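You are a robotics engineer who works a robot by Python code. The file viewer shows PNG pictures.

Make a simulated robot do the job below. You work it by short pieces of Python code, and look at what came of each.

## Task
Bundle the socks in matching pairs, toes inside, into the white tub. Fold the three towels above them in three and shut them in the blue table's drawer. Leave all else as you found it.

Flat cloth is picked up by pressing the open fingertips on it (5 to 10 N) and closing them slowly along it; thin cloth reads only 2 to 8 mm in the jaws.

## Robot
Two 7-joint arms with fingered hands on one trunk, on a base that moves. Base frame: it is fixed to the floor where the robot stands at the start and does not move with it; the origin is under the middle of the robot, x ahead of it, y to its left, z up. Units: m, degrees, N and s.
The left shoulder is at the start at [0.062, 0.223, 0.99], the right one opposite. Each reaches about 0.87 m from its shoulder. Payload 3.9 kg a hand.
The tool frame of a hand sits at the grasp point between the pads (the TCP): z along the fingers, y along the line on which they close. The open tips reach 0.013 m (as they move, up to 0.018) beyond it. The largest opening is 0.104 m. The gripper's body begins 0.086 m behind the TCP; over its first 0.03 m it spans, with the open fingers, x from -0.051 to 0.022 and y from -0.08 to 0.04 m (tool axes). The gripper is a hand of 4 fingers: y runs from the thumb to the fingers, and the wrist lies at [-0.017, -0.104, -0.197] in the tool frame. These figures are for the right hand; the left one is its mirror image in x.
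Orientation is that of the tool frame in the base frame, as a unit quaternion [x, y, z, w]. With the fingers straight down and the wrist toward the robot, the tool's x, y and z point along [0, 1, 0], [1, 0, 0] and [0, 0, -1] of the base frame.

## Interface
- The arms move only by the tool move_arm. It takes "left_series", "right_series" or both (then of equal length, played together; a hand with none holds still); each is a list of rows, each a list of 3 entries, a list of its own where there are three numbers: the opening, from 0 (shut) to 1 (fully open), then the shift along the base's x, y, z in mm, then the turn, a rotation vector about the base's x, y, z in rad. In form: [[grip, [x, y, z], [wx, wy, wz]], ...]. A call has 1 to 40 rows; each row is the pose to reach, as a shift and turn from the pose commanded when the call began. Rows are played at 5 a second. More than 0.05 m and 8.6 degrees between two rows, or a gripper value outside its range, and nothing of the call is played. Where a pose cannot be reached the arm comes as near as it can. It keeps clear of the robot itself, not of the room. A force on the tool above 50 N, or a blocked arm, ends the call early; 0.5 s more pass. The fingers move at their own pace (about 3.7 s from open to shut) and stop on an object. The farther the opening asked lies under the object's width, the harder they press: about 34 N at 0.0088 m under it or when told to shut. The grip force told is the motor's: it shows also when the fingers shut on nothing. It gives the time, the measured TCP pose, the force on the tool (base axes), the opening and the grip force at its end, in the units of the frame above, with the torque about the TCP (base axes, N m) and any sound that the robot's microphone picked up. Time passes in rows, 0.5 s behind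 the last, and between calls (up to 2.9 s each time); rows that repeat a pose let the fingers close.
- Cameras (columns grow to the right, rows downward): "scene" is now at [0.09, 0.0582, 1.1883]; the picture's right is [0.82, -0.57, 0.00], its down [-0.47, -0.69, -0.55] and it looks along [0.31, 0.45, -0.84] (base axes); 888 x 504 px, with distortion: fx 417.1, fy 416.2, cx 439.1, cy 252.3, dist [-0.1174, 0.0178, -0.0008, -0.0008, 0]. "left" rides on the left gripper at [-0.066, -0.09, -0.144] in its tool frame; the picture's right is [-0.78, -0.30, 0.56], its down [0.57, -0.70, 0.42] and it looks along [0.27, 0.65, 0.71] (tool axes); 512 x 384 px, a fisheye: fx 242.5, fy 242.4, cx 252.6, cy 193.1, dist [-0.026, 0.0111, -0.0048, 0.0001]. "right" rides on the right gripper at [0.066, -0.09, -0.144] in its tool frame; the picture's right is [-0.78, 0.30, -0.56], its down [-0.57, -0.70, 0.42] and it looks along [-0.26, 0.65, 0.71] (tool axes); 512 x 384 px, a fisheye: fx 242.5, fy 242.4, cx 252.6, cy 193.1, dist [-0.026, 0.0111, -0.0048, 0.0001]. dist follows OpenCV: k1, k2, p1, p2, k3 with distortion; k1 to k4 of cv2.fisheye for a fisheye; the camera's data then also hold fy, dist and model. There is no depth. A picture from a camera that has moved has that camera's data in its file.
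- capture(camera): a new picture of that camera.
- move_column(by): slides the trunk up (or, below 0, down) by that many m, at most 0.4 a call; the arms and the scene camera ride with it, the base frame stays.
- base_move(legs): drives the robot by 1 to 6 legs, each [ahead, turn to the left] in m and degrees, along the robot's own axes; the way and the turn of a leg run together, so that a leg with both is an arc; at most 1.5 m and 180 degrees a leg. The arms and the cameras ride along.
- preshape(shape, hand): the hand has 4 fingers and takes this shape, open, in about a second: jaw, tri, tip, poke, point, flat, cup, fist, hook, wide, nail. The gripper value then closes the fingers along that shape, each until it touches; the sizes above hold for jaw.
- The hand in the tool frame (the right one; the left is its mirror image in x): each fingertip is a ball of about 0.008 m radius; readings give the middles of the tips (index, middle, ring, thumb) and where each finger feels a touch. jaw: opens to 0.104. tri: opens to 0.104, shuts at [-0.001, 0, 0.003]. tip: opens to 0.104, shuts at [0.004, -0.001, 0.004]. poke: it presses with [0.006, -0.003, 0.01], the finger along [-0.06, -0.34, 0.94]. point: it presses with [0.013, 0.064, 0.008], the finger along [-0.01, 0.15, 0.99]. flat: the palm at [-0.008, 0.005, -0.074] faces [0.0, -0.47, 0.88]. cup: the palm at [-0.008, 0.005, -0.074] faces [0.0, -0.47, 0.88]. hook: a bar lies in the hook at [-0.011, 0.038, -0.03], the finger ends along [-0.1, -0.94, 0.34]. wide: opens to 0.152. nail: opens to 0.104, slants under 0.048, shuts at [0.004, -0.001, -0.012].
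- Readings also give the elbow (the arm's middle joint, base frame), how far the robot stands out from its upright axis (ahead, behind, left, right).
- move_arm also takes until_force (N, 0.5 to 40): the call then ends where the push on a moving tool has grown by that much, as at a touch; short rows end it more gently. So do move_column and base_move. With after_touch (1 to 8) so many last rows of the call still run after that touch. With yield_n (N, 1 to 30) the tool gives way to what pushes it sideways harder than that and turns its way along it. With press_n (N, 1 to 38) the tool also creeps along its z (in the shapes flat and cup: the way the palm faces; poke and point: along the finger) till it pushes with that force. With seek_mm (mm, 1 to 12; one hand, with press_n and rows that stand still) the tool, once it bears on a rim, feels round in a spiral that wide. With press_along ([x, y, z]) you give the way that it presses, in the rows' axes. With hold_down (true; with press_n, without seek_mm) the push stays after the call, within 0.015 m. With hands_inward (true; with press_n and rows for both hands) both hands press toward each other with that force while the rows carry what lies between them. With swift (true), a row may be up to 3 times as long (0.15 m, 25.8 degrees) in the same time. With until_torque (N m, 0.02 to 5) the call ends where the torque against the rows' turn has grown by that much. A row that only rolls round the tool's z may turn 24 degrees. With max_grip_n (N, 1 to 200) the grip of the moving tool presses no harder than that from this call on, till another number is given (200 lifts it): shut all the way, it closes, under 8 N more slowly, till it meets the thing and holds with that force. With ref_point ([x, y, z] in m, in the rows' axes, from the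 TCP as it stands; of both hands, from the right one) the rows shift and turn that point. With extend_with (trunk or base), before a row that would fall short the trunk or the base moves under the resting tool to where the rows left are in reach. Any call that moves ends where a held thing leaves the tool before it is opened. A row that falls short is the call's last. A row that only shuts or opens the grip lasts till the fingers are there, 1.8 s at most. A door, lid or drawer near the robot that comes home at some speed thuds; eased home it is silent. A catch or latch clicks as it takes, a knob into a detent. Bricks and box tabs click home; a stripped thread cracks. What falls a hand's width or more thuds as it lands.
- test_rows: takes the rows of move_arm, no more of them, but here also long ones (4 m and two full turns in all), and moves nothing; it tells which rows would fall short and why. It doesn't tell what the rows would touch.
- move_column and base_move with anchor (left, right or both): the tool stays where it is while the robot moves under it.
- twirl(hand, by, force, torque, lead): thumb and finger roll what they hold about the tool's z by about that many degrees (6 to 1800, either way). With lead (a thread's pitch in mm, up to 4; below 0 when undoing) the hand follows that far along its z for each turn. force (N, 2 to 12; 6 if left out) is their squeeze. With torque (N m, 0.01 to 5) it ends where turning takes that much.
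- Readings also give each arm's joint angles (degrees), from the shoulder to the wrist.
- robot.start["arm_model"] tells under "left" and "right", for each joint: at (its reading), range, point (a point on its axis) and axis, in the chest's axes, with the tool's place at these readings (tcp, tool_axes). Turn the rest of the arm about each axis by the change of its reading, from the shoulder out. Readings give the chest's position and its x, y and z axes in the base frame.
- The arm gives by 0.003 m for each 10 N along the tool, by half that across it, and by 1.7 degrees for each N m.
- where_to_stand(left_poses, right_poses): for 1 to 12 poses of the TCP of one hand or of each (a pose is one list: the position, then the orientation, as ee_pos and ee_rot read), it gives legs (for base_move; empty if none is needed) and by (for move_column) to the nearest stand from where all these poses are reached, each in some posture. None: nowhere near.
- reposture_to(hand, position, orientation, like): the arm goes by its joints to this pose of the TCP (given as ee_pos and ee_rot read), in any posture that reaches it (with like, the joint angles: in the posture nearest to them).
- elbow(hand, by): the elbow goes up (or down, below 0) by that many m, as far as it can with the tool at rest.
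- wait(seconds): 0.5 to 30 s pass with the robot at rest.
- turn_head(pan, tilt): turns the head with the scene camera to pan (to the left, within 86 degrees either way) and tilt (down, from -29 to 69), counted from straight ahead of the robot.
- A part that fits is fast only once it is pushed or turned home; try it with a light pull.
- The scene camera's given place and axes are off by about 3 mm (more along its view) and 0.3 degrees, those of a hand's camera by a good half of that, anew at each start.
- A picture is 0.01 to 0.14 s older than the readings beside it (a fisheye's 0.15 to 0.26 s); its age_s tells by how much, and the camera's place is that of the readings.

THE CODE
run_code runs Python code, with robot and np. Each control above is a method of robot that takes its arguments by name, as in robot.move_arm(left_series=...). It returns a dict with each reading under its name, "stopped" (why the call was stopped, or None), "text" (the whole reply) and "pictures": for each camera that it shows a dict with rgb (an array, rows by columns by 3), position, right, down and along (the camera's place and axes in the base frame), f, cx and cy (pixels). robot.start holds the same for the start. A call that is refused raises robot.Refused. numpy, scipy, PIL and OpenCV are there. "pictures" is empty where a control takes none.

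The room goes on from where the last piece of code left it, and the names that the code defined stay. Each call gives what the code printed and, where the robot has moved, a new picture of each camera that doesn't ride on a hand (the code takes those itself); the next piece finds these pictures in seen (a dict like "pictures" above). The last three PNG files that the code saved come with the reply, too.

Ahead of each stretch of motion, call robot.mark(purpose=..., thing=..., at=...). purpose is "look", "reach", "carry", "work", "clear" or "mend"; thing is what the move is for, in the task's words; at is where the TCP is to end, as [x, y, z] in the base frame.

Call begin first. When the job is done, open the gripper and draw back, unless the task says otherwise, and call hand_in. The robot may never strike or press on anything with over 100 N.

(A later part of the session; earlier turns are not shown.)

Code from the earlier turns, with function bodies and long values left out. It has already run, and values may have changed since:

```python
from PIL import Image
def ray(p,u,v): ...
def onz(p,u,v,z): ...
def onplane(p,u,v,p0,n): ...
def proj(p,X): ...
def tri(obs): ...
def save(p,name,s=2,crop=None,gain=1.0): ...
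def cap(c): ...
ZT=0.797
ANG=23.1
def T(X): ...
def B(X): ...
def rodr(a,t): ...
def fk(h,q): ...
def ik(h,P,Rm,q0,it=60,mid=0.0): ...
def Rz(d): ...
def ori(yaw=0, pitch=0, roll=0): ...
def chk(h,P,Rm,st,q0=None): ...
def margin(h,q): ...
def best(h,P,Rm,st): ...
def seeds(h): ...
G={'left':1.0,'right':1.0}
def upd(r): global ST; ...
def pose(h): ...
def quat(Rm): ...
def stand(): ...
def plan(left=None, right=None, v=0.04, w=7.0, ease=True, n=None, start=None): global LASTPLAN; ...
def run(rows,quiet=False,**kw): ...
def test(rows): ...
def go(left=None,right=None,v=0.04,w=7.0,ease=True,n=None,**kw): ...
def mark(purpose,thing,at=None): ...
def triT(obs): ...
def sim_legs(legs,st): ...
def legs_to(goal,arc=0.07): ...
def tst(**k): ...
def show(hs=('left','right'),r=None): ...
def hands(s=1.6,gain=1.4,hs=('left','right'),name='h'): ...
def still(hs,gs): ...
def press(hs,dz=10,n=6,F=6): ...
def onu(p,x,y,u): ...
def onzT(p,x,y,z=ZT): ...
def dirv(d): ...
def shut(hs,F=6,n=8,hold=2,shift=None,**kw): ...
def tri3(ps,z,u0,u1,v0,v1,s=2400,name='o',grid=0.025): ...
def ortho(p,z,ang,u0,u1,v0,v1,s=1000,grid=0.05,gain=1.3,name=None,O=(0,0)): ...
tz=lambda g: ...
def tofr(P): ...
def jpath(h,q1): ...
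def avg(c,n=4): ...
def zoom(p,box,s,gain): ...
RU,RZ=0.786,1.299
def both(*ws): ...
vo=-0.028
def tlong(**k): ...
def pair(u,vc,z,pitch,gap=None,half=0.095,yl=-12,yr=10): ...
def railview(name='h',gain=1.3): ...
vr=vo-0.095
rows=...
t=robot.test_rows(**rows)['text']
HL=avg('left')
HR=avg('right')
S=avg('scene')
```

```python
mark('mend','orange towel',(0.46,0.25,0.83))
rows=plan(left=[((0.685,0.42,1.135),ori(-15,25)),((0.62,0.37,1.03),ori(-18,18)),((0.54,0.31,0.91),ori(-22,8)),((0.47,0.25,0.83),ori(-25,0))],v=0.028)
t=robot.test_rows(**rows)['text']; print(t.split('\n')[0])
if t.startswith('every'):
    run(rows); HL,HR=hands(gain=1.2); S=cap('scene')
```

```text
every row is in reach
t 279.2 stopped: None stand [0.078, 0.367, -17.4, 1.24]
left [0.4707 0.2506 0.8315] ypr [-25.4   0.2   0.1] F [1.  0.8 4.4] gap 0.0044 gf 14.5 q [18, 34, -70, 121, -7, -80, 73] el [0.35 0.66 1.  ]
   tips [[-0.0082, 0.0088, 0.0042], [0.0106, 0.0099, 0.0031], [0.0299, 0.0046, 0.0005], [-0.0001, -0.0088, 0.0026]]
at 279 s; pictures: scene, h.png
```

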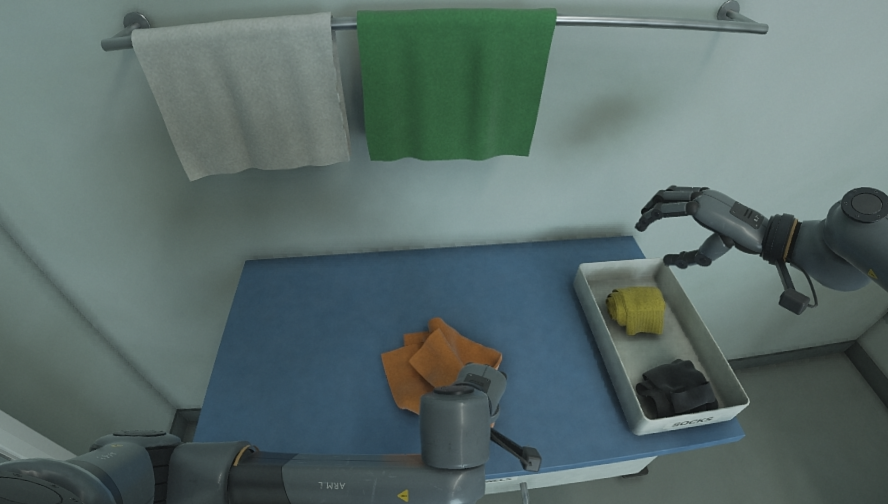

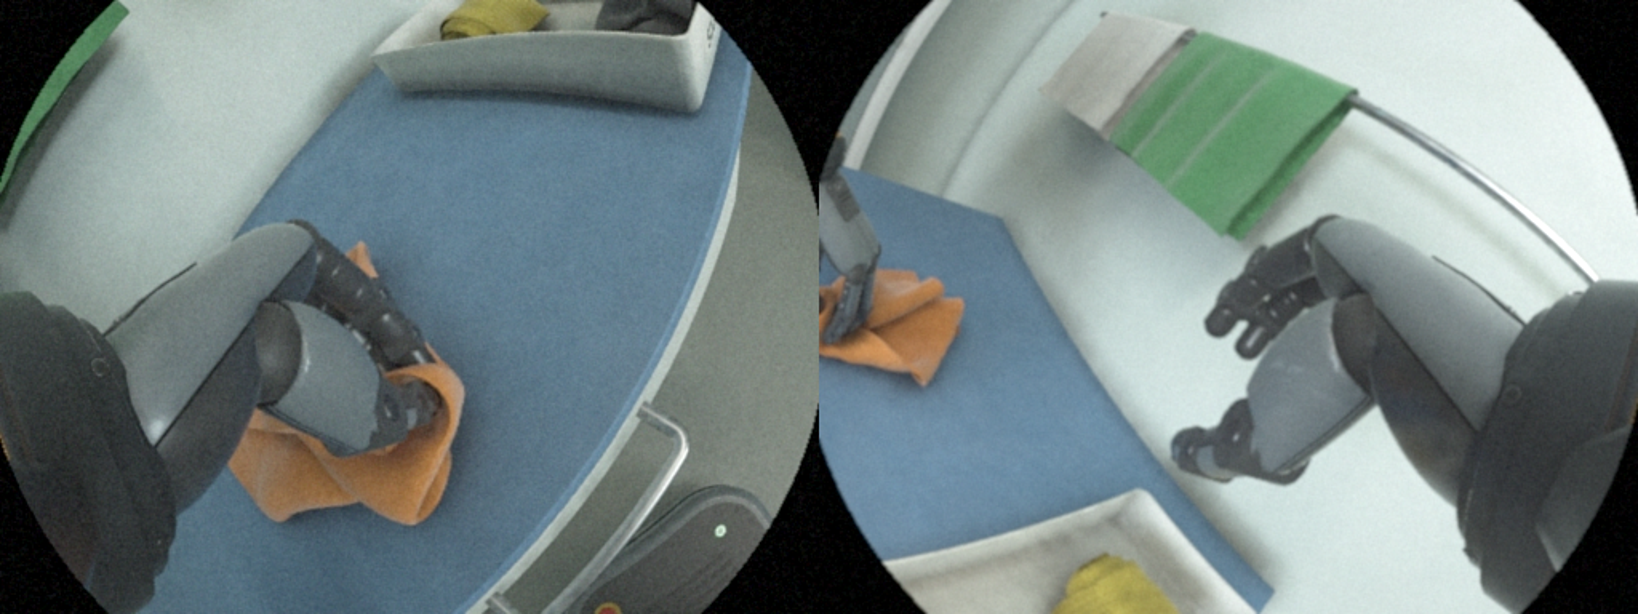

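```python
go(left=[((0.469,0.249,0.836),None,0.3)],n=6,ease=False,quiet=True)
go(left=[((0.47,0.26,0.89),None,0.35),((0.58,0.52,0.93),ori(-35,0),0.38)],right=[((0.60,-0.02,1.02),ori(40,25)),((0.58,0.06,0.95),ori(35,5),0.04/0.152)],v=0.035)
HL=avg('left');HR=avg('right');S=avg('scene')
save(np.hstack([HL['rgb'],HR['rgb']]),'h',1.7,gain=1.2)
ortho(S,ZT+0.012,ANG,0.38,0.75,0.15,0.52,3000,name='o',grid=0.025,gain=1.5);
```

```text
t 285.2 stopped: None stand [0.078, 0.367, -17.4, 1.24]
left [0.5799 0.5192 0.9298] ypr [-34.7   0.   -0.2] F [ 0.1 -0.1  0.1] gap 0.0395 gf 0.1 q [-24, 98, -10, 137, 37, -32, 53] el [0.29 0.84 1.27]
   tips [[-0.0091, 0.0266, 0.0036], [0.0108, 0.0282, 0.0042], [0.0319, 0.0279, 0.0009], [-0.0002, -0.0278, 0.0026]]
right [0.5796 0.0599 0.9497] ypr [34.7  4.8  0.2] F [ 0.1 -0.   0.3] gap 0.0411 gf 0.0 q [62, 75, -77, 115, 78, -31, 5] el [ 0.18 -0.15  1.24]
   tips [[0.0091, 0.0273, 0.0039], [-0.0109, 0.0274, 0.0036], [-0.0322, 0.0279, -0.0002], [-0.0003, -0.0284, 0.003]]
at 285 s; pictures: scene, h.png, o.png
```

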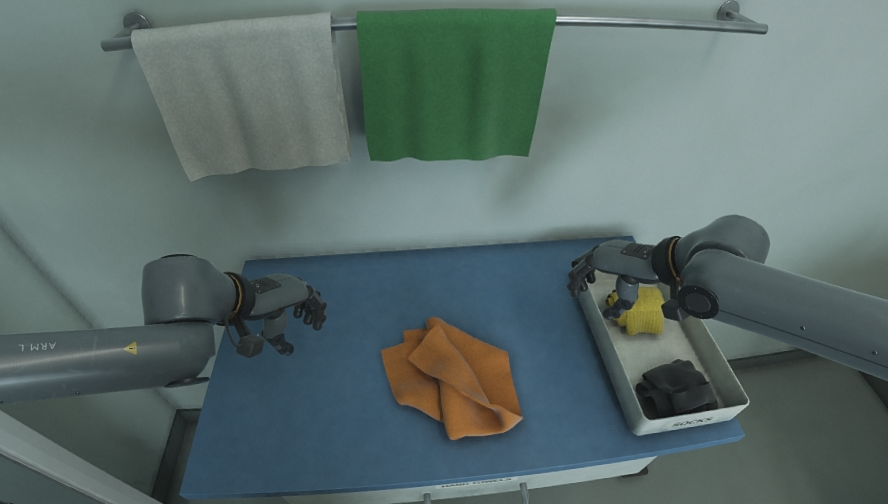

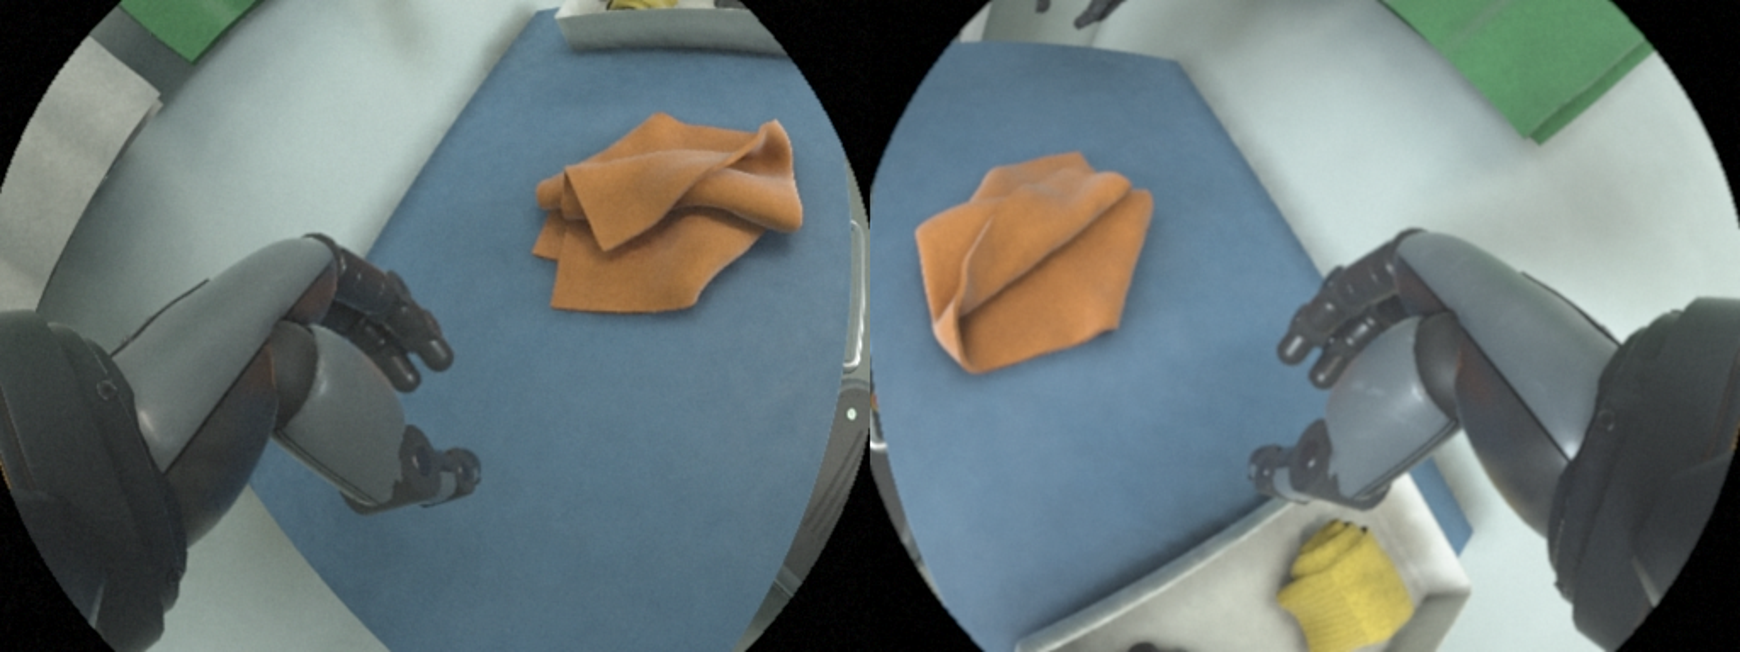

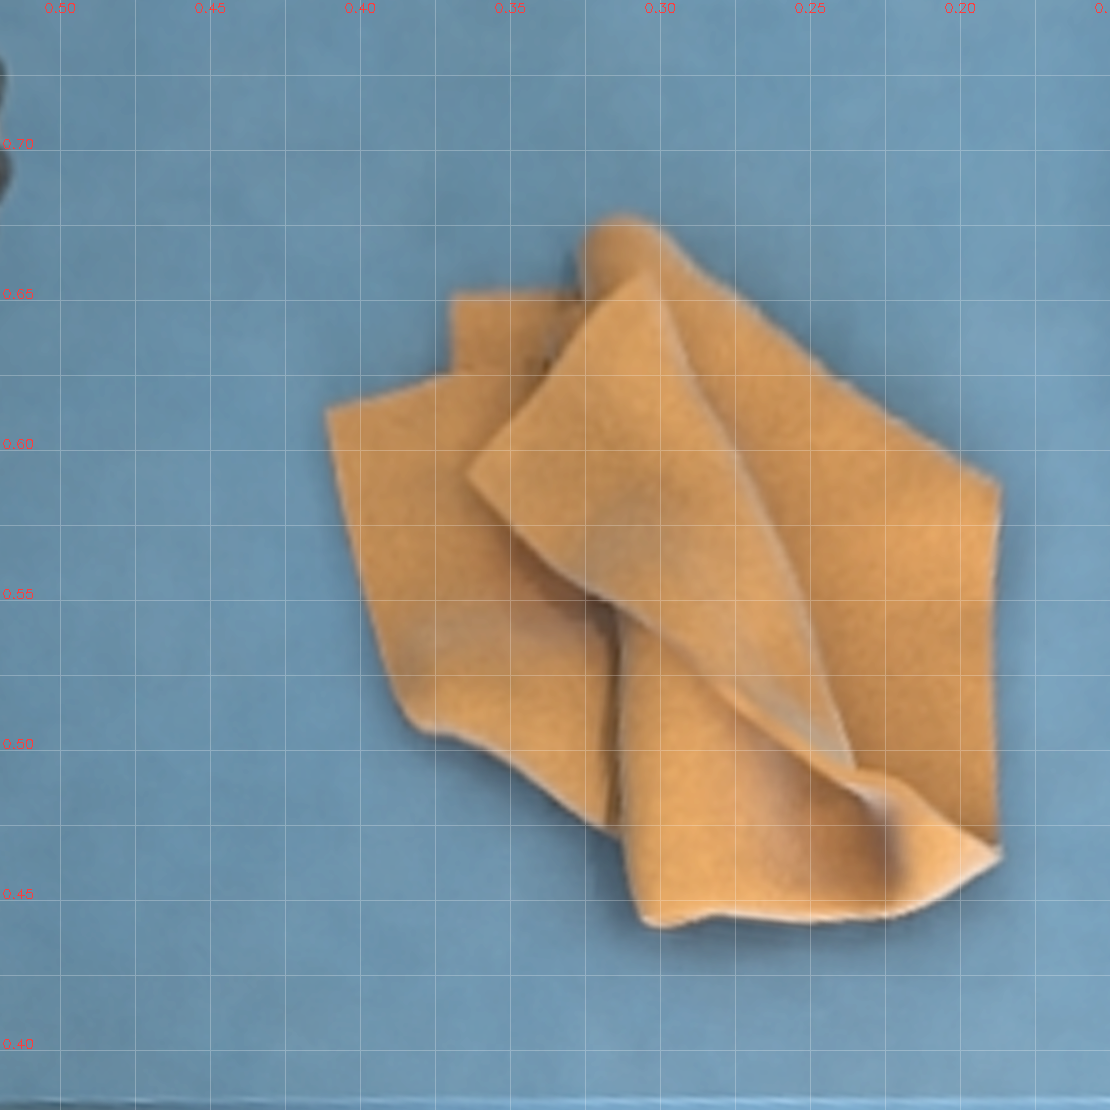

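```python
HL=avg('left',8);HR=avg('right',8)
Image.fromarray(np.hstack([zoom(HL,(300,55,485,200),6,1.7),zoom(HR,(15,80,175,225),6,1.2)])).save('z.png')
print(triT([(S,409,361),(HL,603/1.7,250/1.7)]),triT([(S,381.5,350),(HL,552/1.7,306/1.7)]),triT([(S,404,331),(HL,532/1.7,254/1.7)]))
```

```text
(array([0.585, 0.361, 0.82 ]), [0.005, 0.005]) (array([0.616, 0.41 , 0.808]), [0.0024, 0.0024]) (array([0.654, 0.368, 0.809]), [0.0029, 0.0029])
at 285 s; pictures: none, as the robot has not moved
```

View /workdir/runs/start0/z.png

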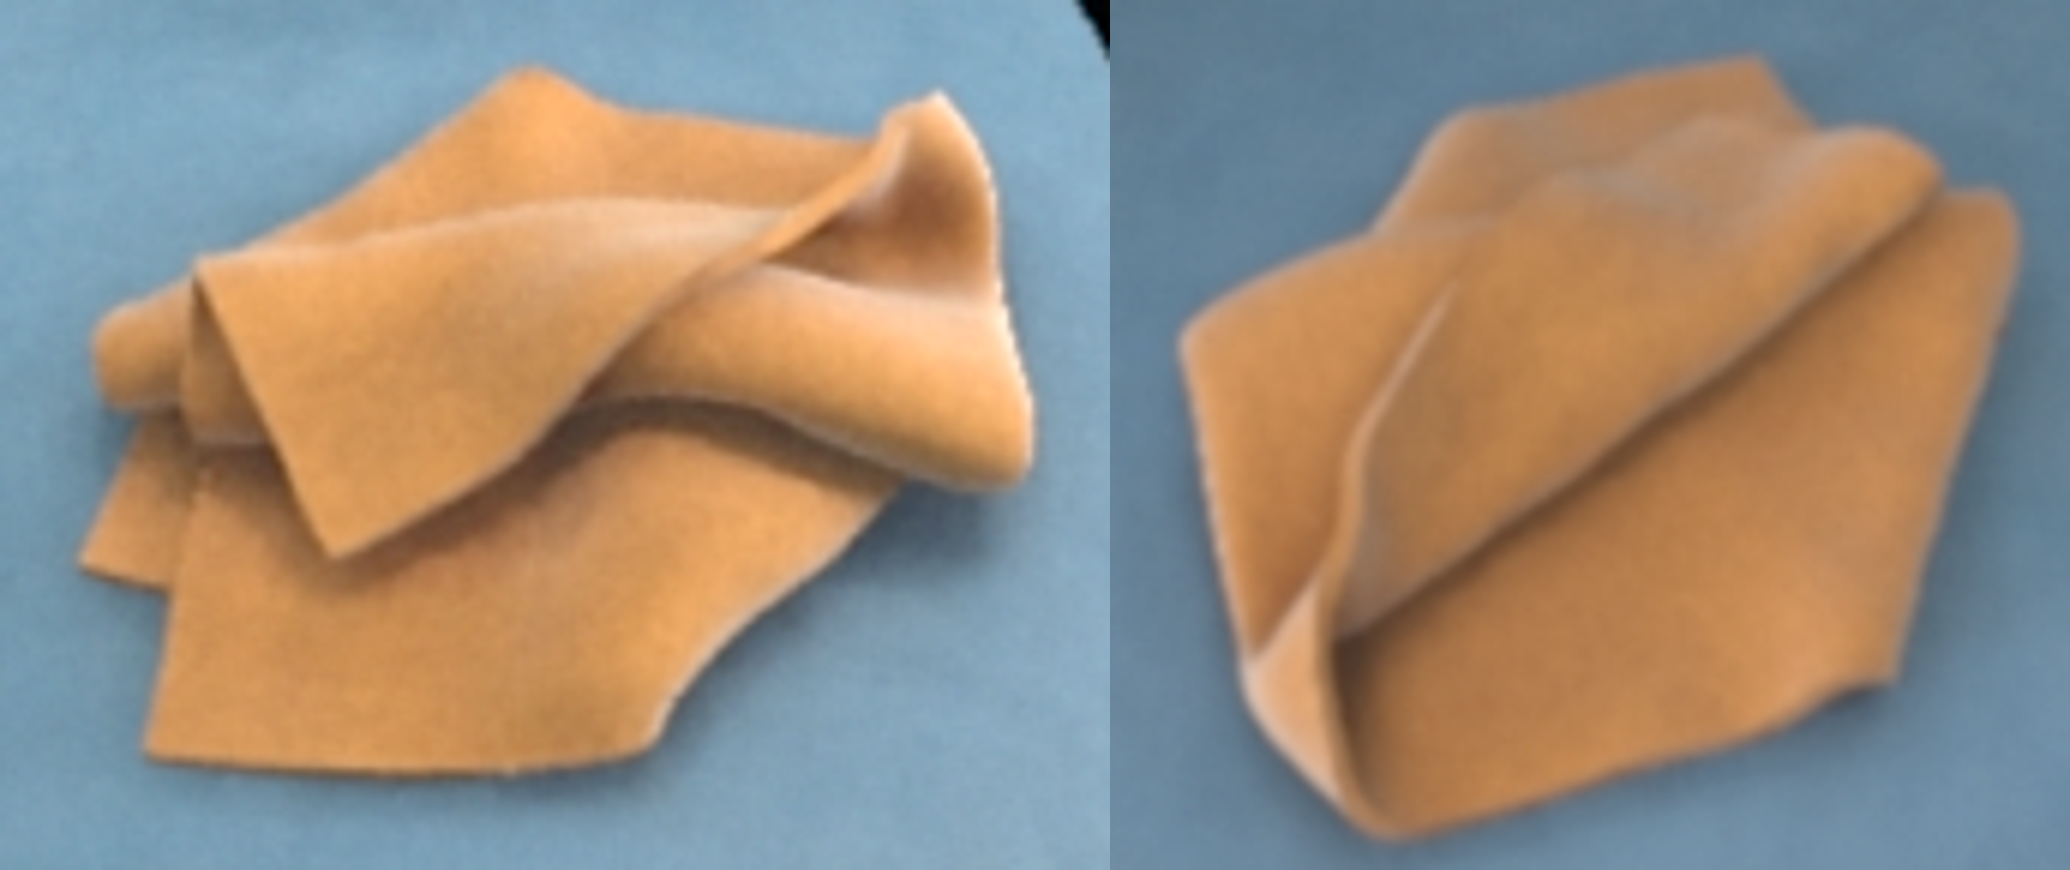

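```python
oC=ori(90,-10)
tlong(right=[((0.585,0.30,0.90),ori(75,-5)),((0.586,0.349,0.818),oC),((0.62,0.28,0.88),oC),((0.68,0.15,0.85),ori(90,10))],
      left=[((0.58,0.55,0.93),ori(-35)),((0.58,0.55,0.93),ori(-35)),((0.58,0.55,0.93),ori(-35)),((0.59,0.39,0.82),ori(0))])
mark('mend','orange towel, corner',(0.586,0.34,0.818))
rows=plan(right=[((0.585,0.30,0.895),ori(80,-6),0.043/0.152),((0.585,0.349,0.85),oC,0.043/0.152)],v=0.03)
t=robot.test_rows(**rows)['text']; print(t.split('\n')[0])
if t.startswith('every'):
    run(rows); HL,HR=hands(gain=1.3)
```

```text
['right hand would fall short: row 4 (row 4: the arm is stretched; short by 0.011 m and 1.0 degrees; the last pose is in reach with the trunk moved by -0.05 m; with extend_with the robot looks for a place from which the rows are in reach)']
every row is in reach
t 288.2 stopped: None stand [0.078, 0.367, -17.4, 1.239]
right [0.5857 0.3491 0.8493] ypr [90.2 -9.5  0.3] F [0.  0.3 0.1] gap 0.0432 gf 0.1 q [73, 19, -83, 80, 93, -54, -39] el [0.36 0.04 1.17]
   tips [[0.0087, 0.029, 0.0049], [-0.0106, 0.0298, 0.0039], [-0.0318, 0.0293, -0.0003], [0.0004, -0.0303, 0.0035]]
at 288 s; pictures: scene, h.png
```

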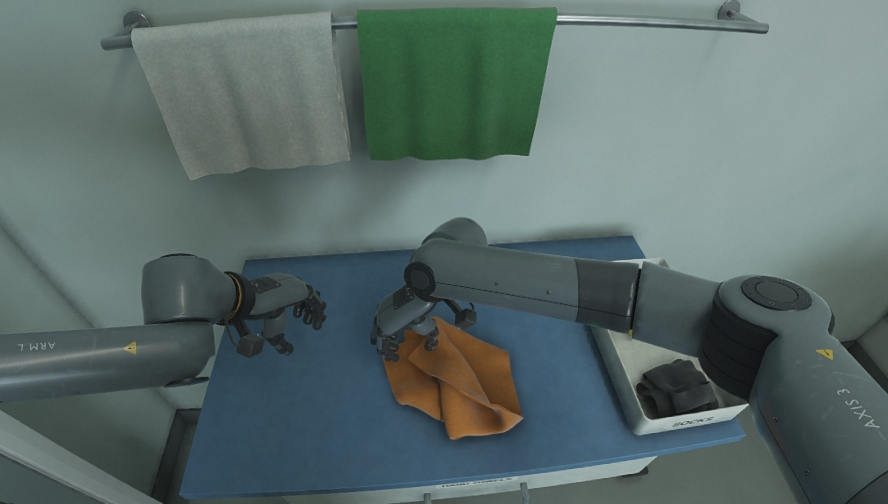

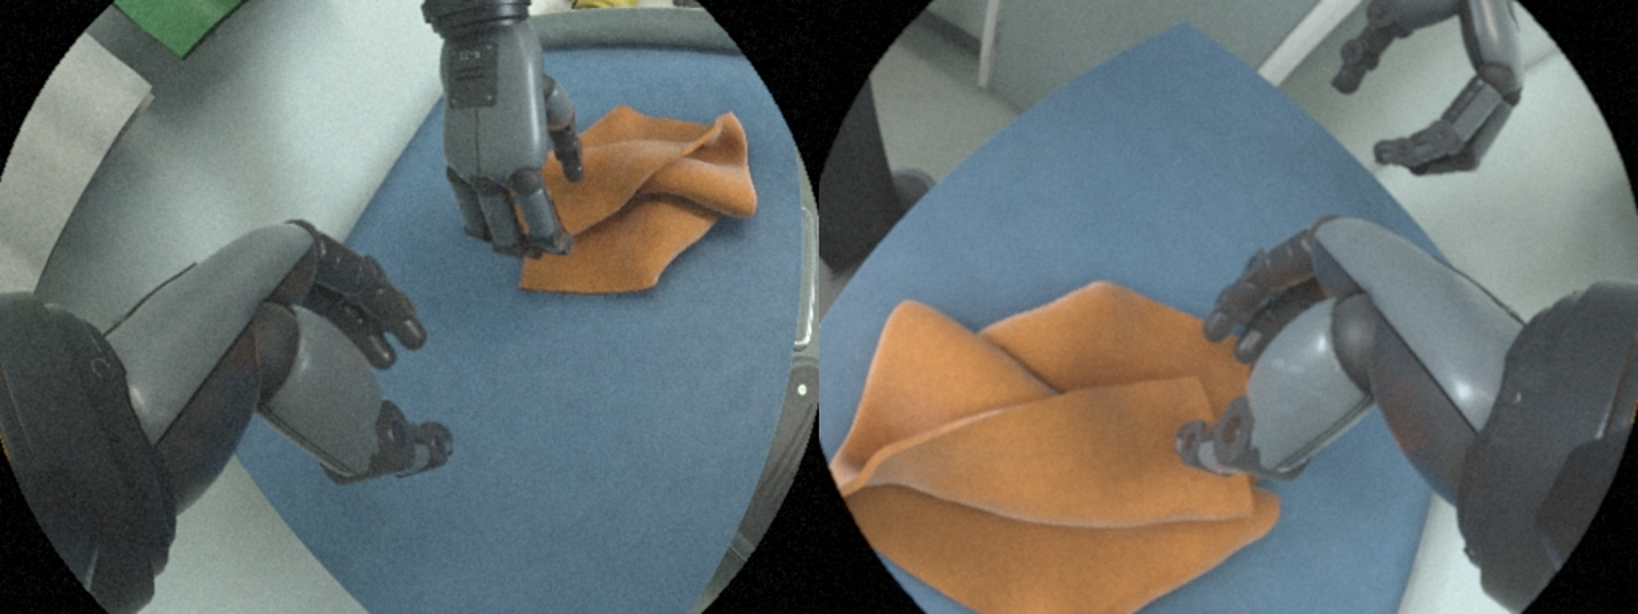

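```python
print(triT([(HR,237.5,236),(S,409,361)]))
go(right=[((0.587,0.347,0.819),oC,0.043/0.152)],v=0.008)
HLa,HRa=hands(gain=1.3,name='ha')
n=8
rows={'right_series':[[G['right']*(1-f),B([0,-16*f,0]).tolist(),[0,0,0]] for f in list(np.linspace(0,1,n+1)[1:])+[1,1]]}
run(rows,max_grip_n=15)
HL,HR=hands(gain=1.3)
```

```text
(array([0.586, 0.362, 0.81 ]), [0.0007, 0.0007])
t 289.8 stopped: None stand [0.078, 0.367, -17.4, 1.239]
right [0.5871 0.3477 0.8207] ypr [ 90.  -10.1  -0.3] F [0.7 1.  3.7] gap 0.0424 gf 0.0 q [71, 16, -86, 76, 93, -51, -40] el [0.36 0.05 1.16]
   tips [[0.0087, 0.029, 0.0049], [-0.0106, 0.0298, 0.0039], [-0.0318, 0.0293, -0.0003], [0.0004, -0.0303, 0.0035]]
t 292.2 stopped: None stand [0.078, 0.367, -17.4, 1.239]
right [0.5868 0.3313 0.8199] ypr [ 90.  -10.1  -0.2] F [0.1 0.3 0.7] gap 0.0086 gf 15.2 q [71, 19, -85, 78, 93, -52, -42] el [0.36 0.04 1.16]
   tips [[0.0077, 0.0113, 0.0038], [-0.0119, 0.01, 0.0031], [-0.0297, 0.0078, -0.0006], [0.0004, -0.0029, -0.0003]]
  | left_mean force: [-0.01, -0.09, 0.01]
  | right_mean force: [-0.05, 0.48, 0.63]
at 292 s; pictures: scene, ha.png, h.png
```

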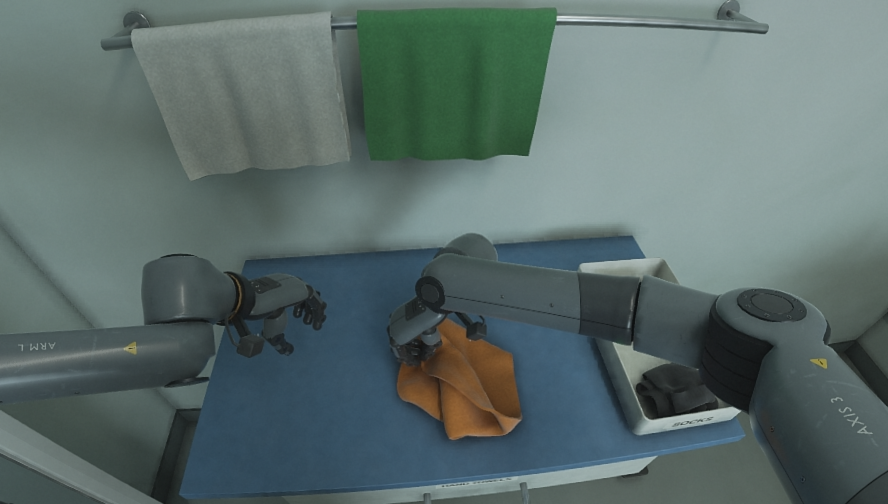

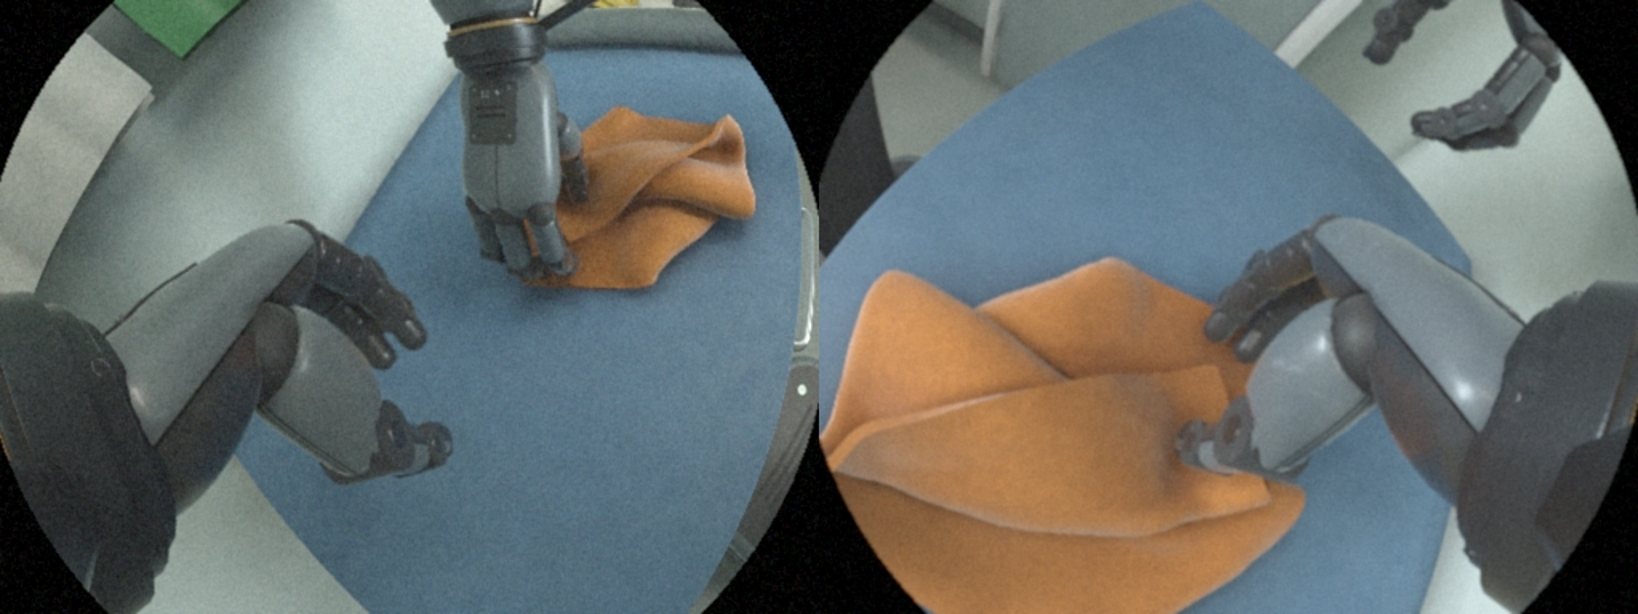

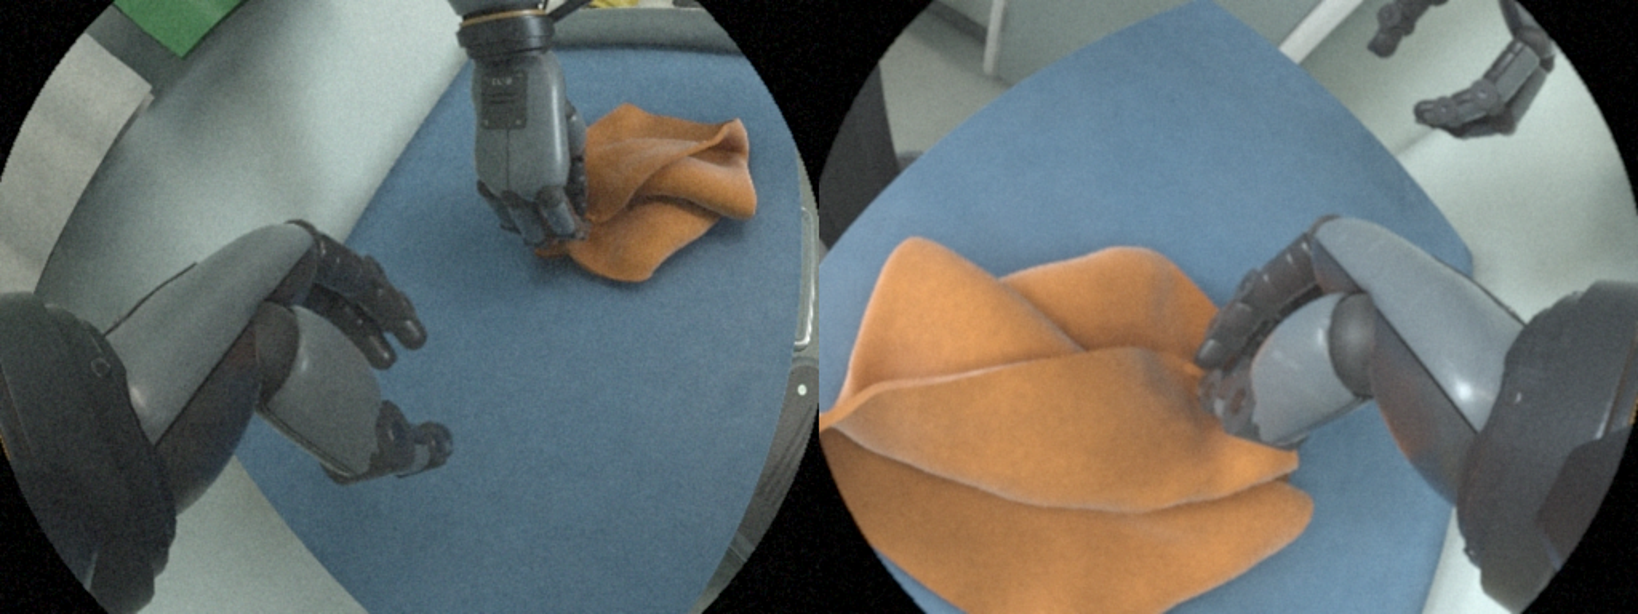

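```python
go(right=[((0.592,0.32,0.855),ori(88,-5)),((0.605,0.285,0.885),ori(85,0))],v=0.012)
HL,HR=hands(gain=1.3)
```

```text
t 294.7 stopped: None stand [0.078, 0.367, -17.4, 1.239]
right [0.6048 0.2846 0.8845] ypr [84.8 -0.1 -0.1] F [-0.1 -0.4  0. ] gap 0.0039 gf 15.3 q [69, 32, -76, 86, 101, -52, -46] el [ 0.33 -0.02  1.17]
   tips [[0.0079, 0.01, 0.0044], [-0.011, 0.0075, 0.0028], [-0.0305, 0.0049, 0.0009], [-0.0001, -0.0029, 0.0006]]
at 295 s; pictures: scene, h.png
```

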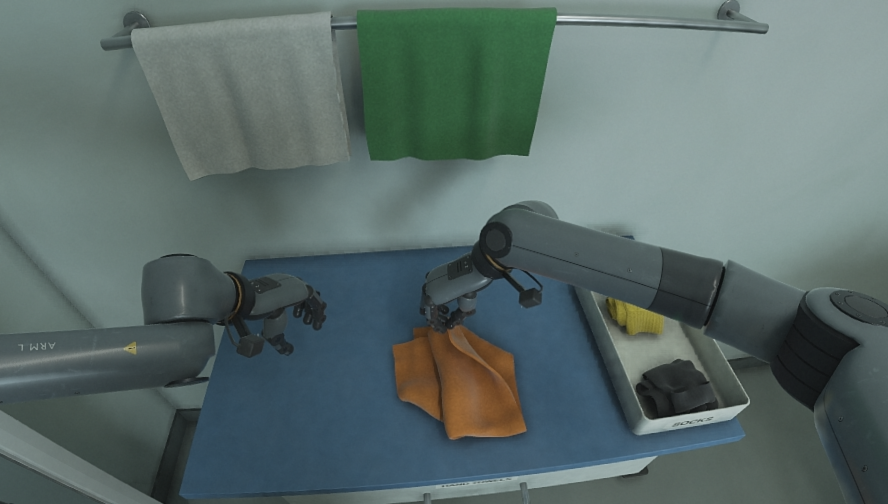

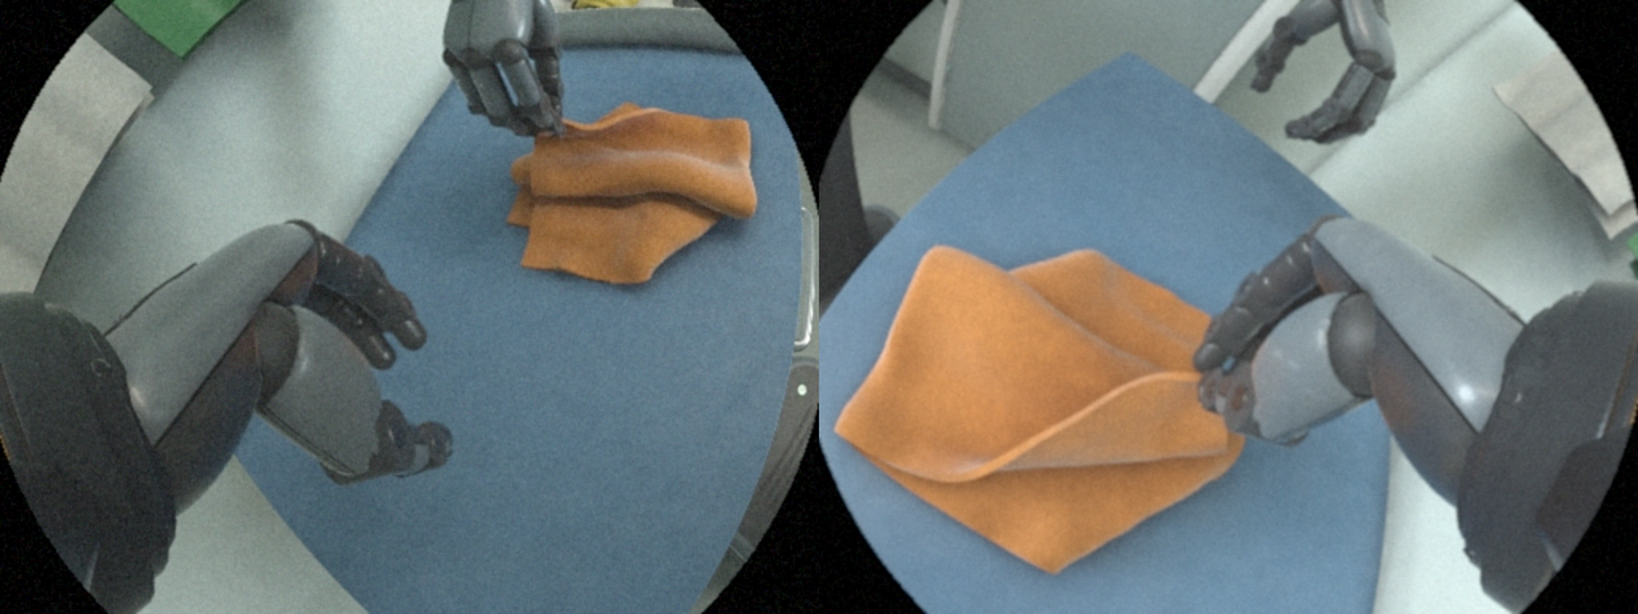

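```python
rows=plan(right=[((0.615,0.24,0.885),ori(78,3)),((0.625,0.20,0.865),ori(70,5))],left=[((0.59,0.48,0.91),ori(-15),0.38),((0.598,0.42,0.88),ori(5),0.38)],v=0.015)
t=robot.test_rows(**rows)['text']; print(t.split('\n')[0])
if t.startswith('every'):
    run(rows); HL,HR=hands(gain=1.3); S=cap('scene')
    tri3([S,HL],ZT+0.006,0.42,0.72,0.17,0.47,2600)
```

```text
every row is in reach
t 297.2 stopped: None stand [0.078, 0.367, -17.4, 1.24]
left [0.5982 0.42   0.8809] ypr [ 4.6 -0.3 -0. ] F [-0.2 -0.1  0.1] gap 0.0395 gf 0.1 q [11, 53, -45, 127, 7, -85, 82] el [0.34 0.74 1.06]
   tips [[-0.0091, 0.0266, 0.0036], [0.0108, 0.0282, 0.0042], [0.0319, 0.0279, 0.0009], [-0.0002, -0.0278, 0.0026]]
right [0.6251 0.2    0.865 ] ypr [70.   4.9 -0.2] F [-0.1 -0.2 -0.1] gap 0.0039 gf 14.8 q [62, 41, -73, 86, 103, -44, -46] el [ 0.29 -0.06  1.16]
   tips [[0.0079, 0.01, 0.0044], [-0.011, 0.0075, 0.0028], [-0.0305, 0.0049, 0.0009], [-0.0002, -0.0025, 0.0]]
at 297 s; pictures: scene, h.png, o.png
```

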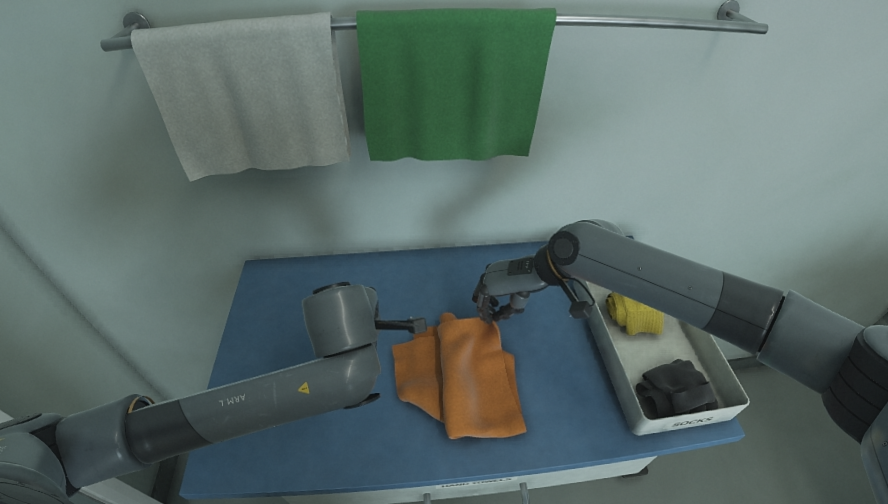

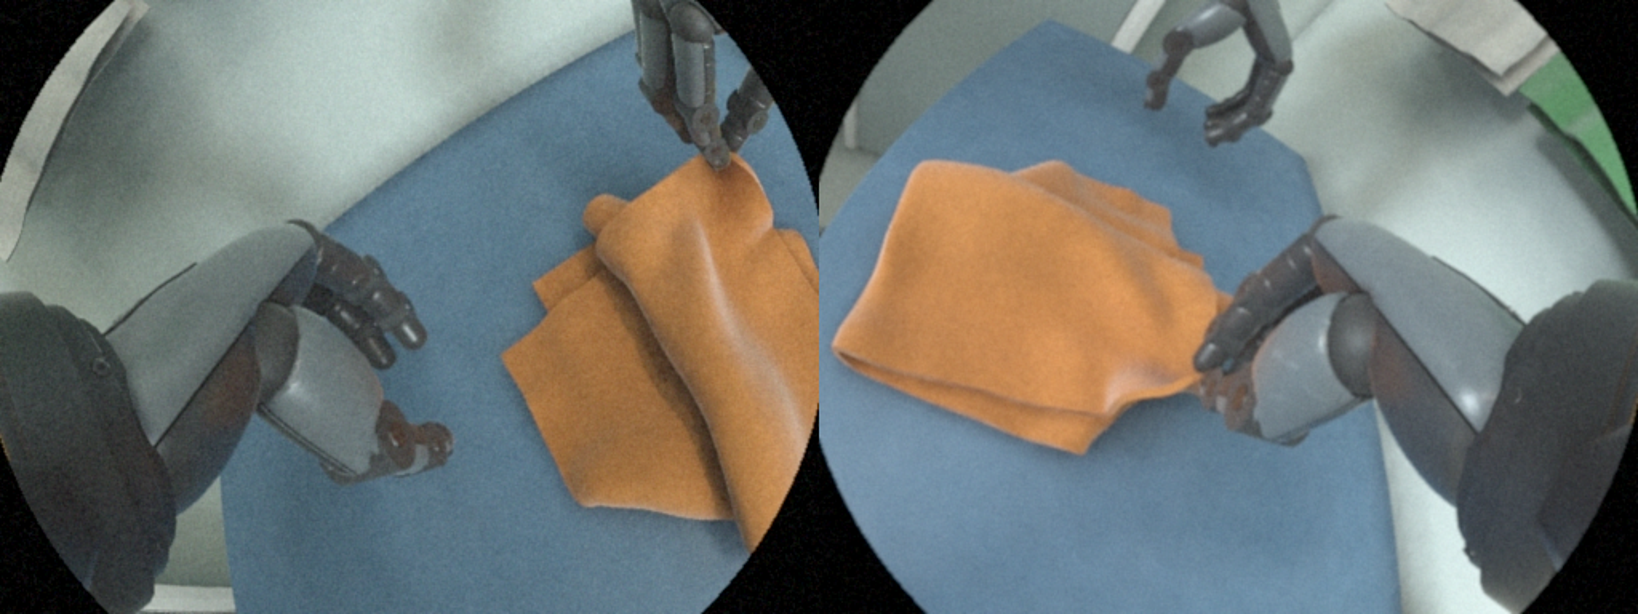

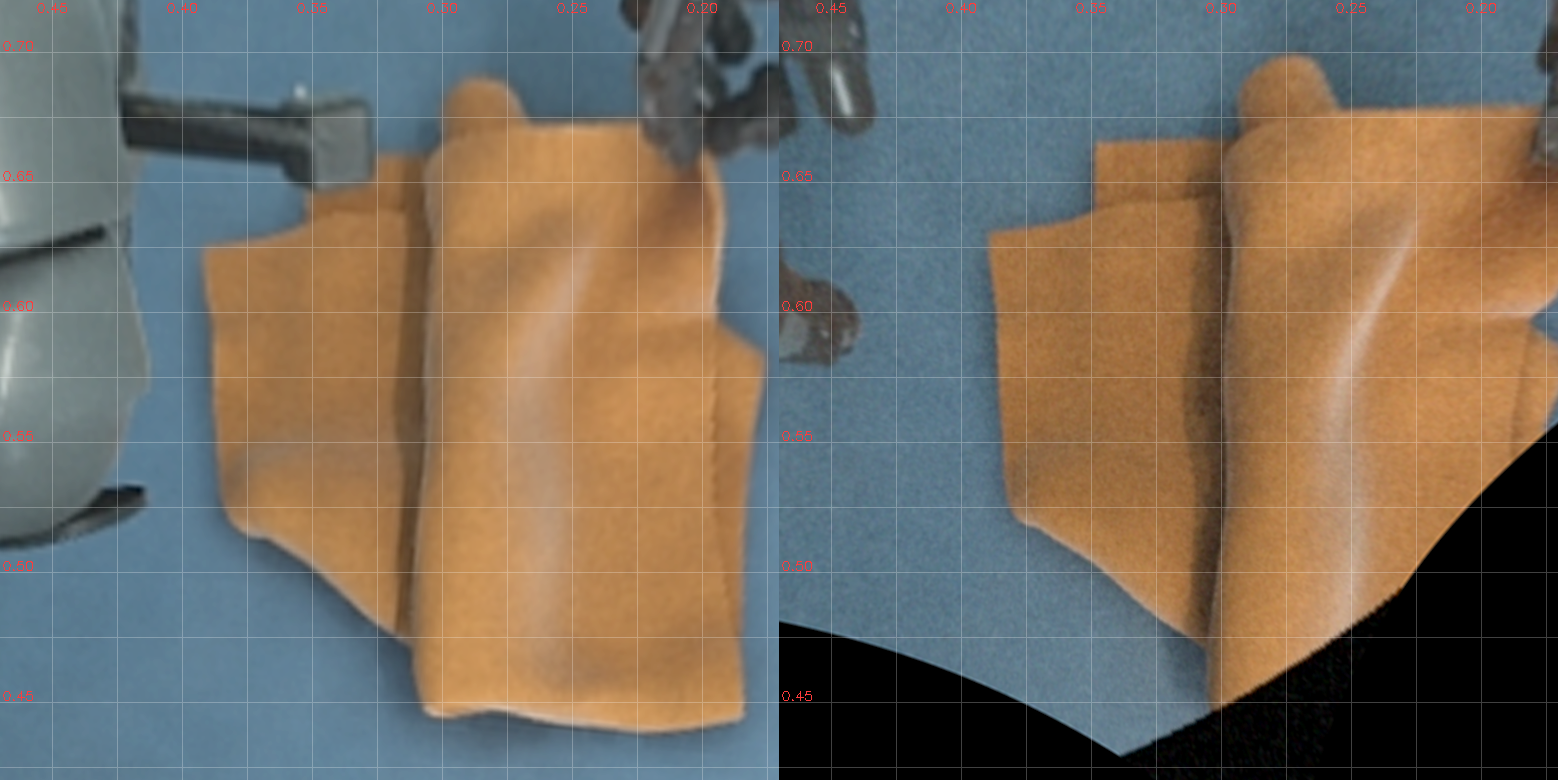

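```python
mark('mend','orange towel, second corner',(0.598,0.366,0.815))
go(left=[((0.60,0.372,0.85),ori(3),0.36),((0.60,0.367,0.83),ori(3),0.36)],v=0.02)
press(['left'],12,5,6)
shut(['left'],6,n=7,max_grip_n=16)
mark('mend','orange towel',(0.63,0.30,0.92))
go(left=[((0.605,0.372,0.85),),((0.622,0.40,0.90),ori(-5,8))],right=[((0.625,0.20,0.875),ori(65,6)),((0.625,0.195,0.90),ori(55,10))],v=0.015)
HL,HR=hands(gain=1.3)
```

```text
t 298.6 stopped: None stand [0.078, 0.367, -17.4, 1.239]
left [0.6001 0.3677 0.8291] ypr [ 3.1 -0.   0.3] F [-0.3 -0.1  0.2] gap 0.0382 gf 0.0 q [16, 44, -54, 116, 1, -83, 84] el [0.36 0.7  1.03]
   tips [[-0.0091, 0.0253, 0.0036], [0.011, 0.0271, 0.0051], [0.0319, 0.0272, 0.001], [-0.0002, -0.0278, 0.0026]]
t 300.1 stopped: None stand [0.078, 0.367, -17.4, 1.239]
left [0.6006 0.367  0.8161] ypr [3.  0.2 0.1] F [-0.2  1.5  7.7] gap 0.0367 gf 0.0 q [16, 43, -55, 113, 0, -81, 85] el [0.36 0.7  1.03]
   tips [[-0.0091, 0.0253, 0.0036], [0.0109, 0.0267, 0.0042], [0.0319, 0.0272, 0.001], [0.0001, -0.026, 0.0035]]
  | left_mean force: [-0.67, 1.23, 7.92]
  | right_mean force: [0.08, -0.05, 0.07]
t 303.2 stopped: None stand [0.078, 0.367, -17.4, 1.239]
left [0.6    0.3665 0.8153] ypr [ 3.1  0.5 -0.1] F [ 0.1 -0.   7.8] gap 0.0088 gf 15.9 q [16, 43, -55, 113, -1, -80, 85] el [0.35 0.7  1.02]
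   tips [[-0.0087, 0.012, 0.0032], [0.0113, 0.0126, 0.0033], [0.0303, 0.0092, 0.0003], [-0.0002, -0.0035, 0.0004]]
  | left_mean force: [0.38, 0.24, 5.7]
  | right_mean force: [0.09, -0.09, 0.04]
t 305.5 stopped: None stand [0.078, 0.367, -17.4, 1.24]
left [0.6216 0.401  0.8965] ypr [-5.   7.5 -0.1] F [-0.3 -0.2 -0.4] gap 0.0073 gf 16.1 q [13, 55, -47, 126, 2, -76, 78] el [0.35 0.75 1.07]
   tips [[-0.0087, 0.012, 0.0032], [0.0115, 0.0112, 0.0024], [0.0303, 0.0065, 0.0011], [-0.0009, -0.0031, 0.0001]]
right [0.6258 0.1945 0.8992] ypr [55.  10.1  0.2] F [ 0.  -0.2 -0.3] gap 0.0039 gf 14.8 q [62, 50, -77, 99, 91, -30, -21] el [ 0.27 -0.09  1.18]
   tips [[0.0079, 0.01, 0.0044], [-0.011, 0.0075, 0.0028], [-0.0305, 0.0049, 0.0009], [-0.0002, -0.0025, 0.0]]
at 306 s; pictures: scene, h.png
```

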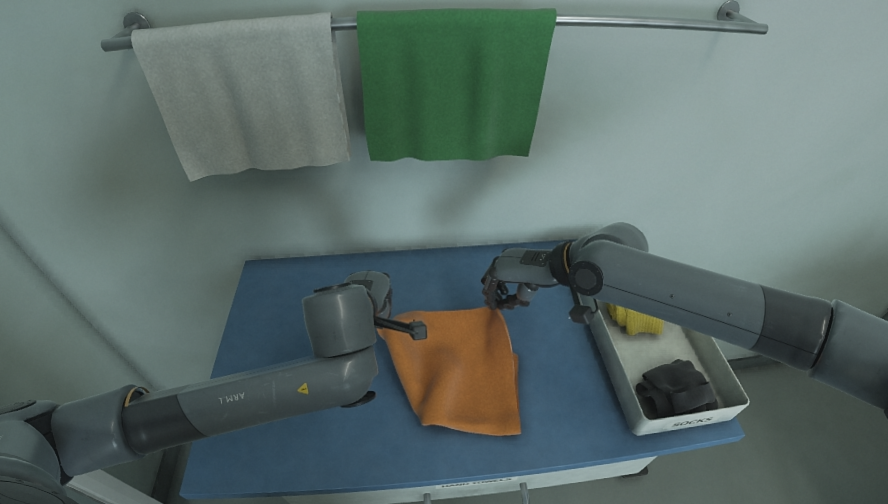

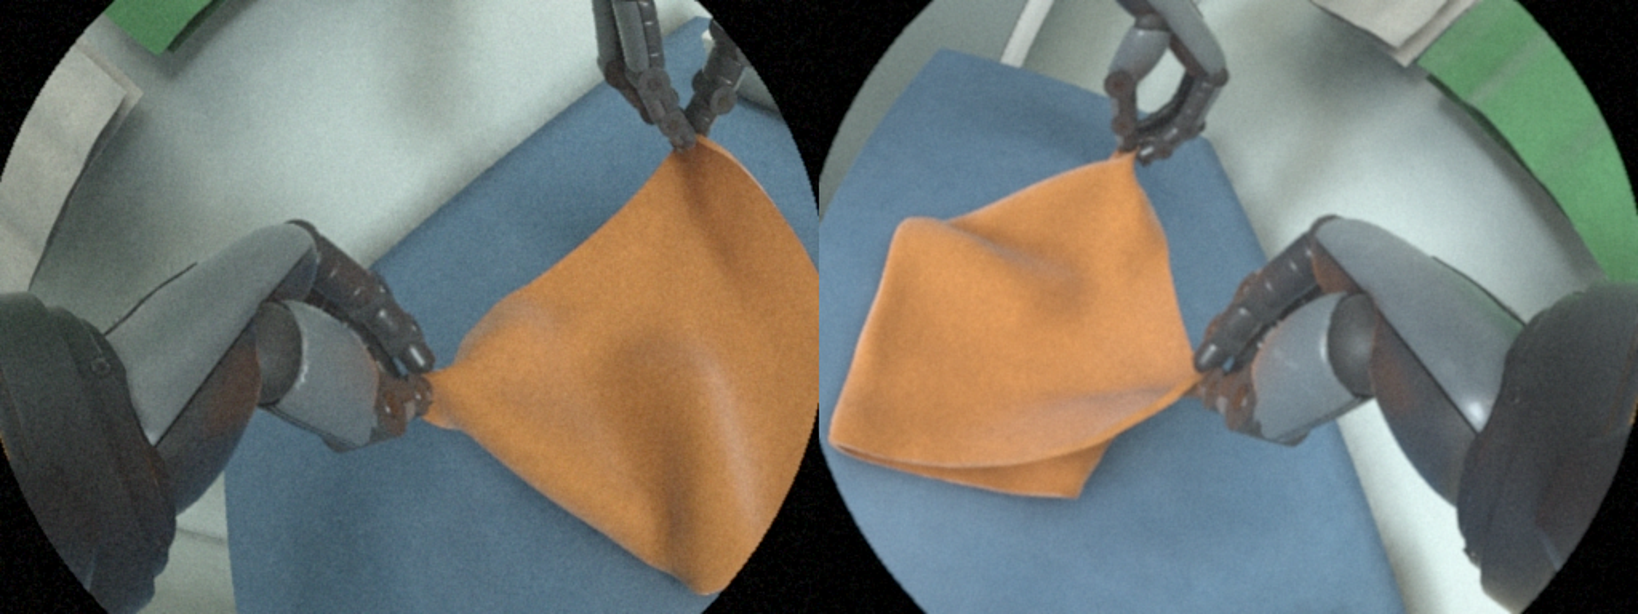

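```python
def pr(u,z,vl,vr,oL,oR,gl=None,gr=None): return ((u,vl,z),oL,gl),((u,vr,z),oR,gr)
vl,vr=0.293,0.071
up=[pr(0.60,1.02,0.395,0.177,ori(-10,15),ori(50,15)),pr(0.63,1.20,0.35,0.128,ori(-12,25),ori(45,25)),pr(0.70,1.27,vl,vr,ori(-12,30),ori(40,30))]
dn=[pr(0.70,1.235,vl,vr,ori(-12,30),ori(40,30)),pr(0.55,1.09,vl,vr,ori(-15,15),ori(40,15)),pr(0.41,0.945,vl,vr,ori(-20,0),ori(40,0)),pr(0.475,0.905,vl,vr,ori(-15,-5),ori(40,-5)),pr(0.535,0.82,vl,vr,ori(-10,-15),ori(40,-10))]
tlong(**both(*(up+dn)))
mark('carry','orange towel',(0.70,0.18,1.27))
go(**both(*up),v=0.03)
HL,HR=hands(gain=1.3)
```

```text
['every row is in reach']
t 309.4 stopped: None stand [0.078, 0.367, -17.4, 1.24]
left [0.7013 0.293  1.27  ] ypr [-11.9  30.2   0.4] F [ 0.2 -0.4 -0.3] gap 0.0073 gf 16.1 q [53, 31, -27, 119, 7, -100, 48] el [0.49 0.57 1.12]
   tips [[-0.0081, 0.0129, 0.0036], [0.0115, 0.0112, 0.0024], [0.0303, 0.0065, 0.0011], [-0.0009, -0.0031, 0.0001]]
right [0.6999 0.0713 1.2701] ypr [40.1 30.   0. ] F [ 0.1 -0.3 -0.2] gap 0.0039 gf 15.3 q [78, 67, -50, 91, 115, -45, -20] el [ 0.23 -0.12  1.29]
   tips [[0.008, 0.0095, 0.0041], [-0.011, 0.0075, 0.0028], [-0.0305, 0.0049, 0.0009], [-0.0007, -0.0019, -0.0002]]
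at 310 s; pictures: scene, h.png
```

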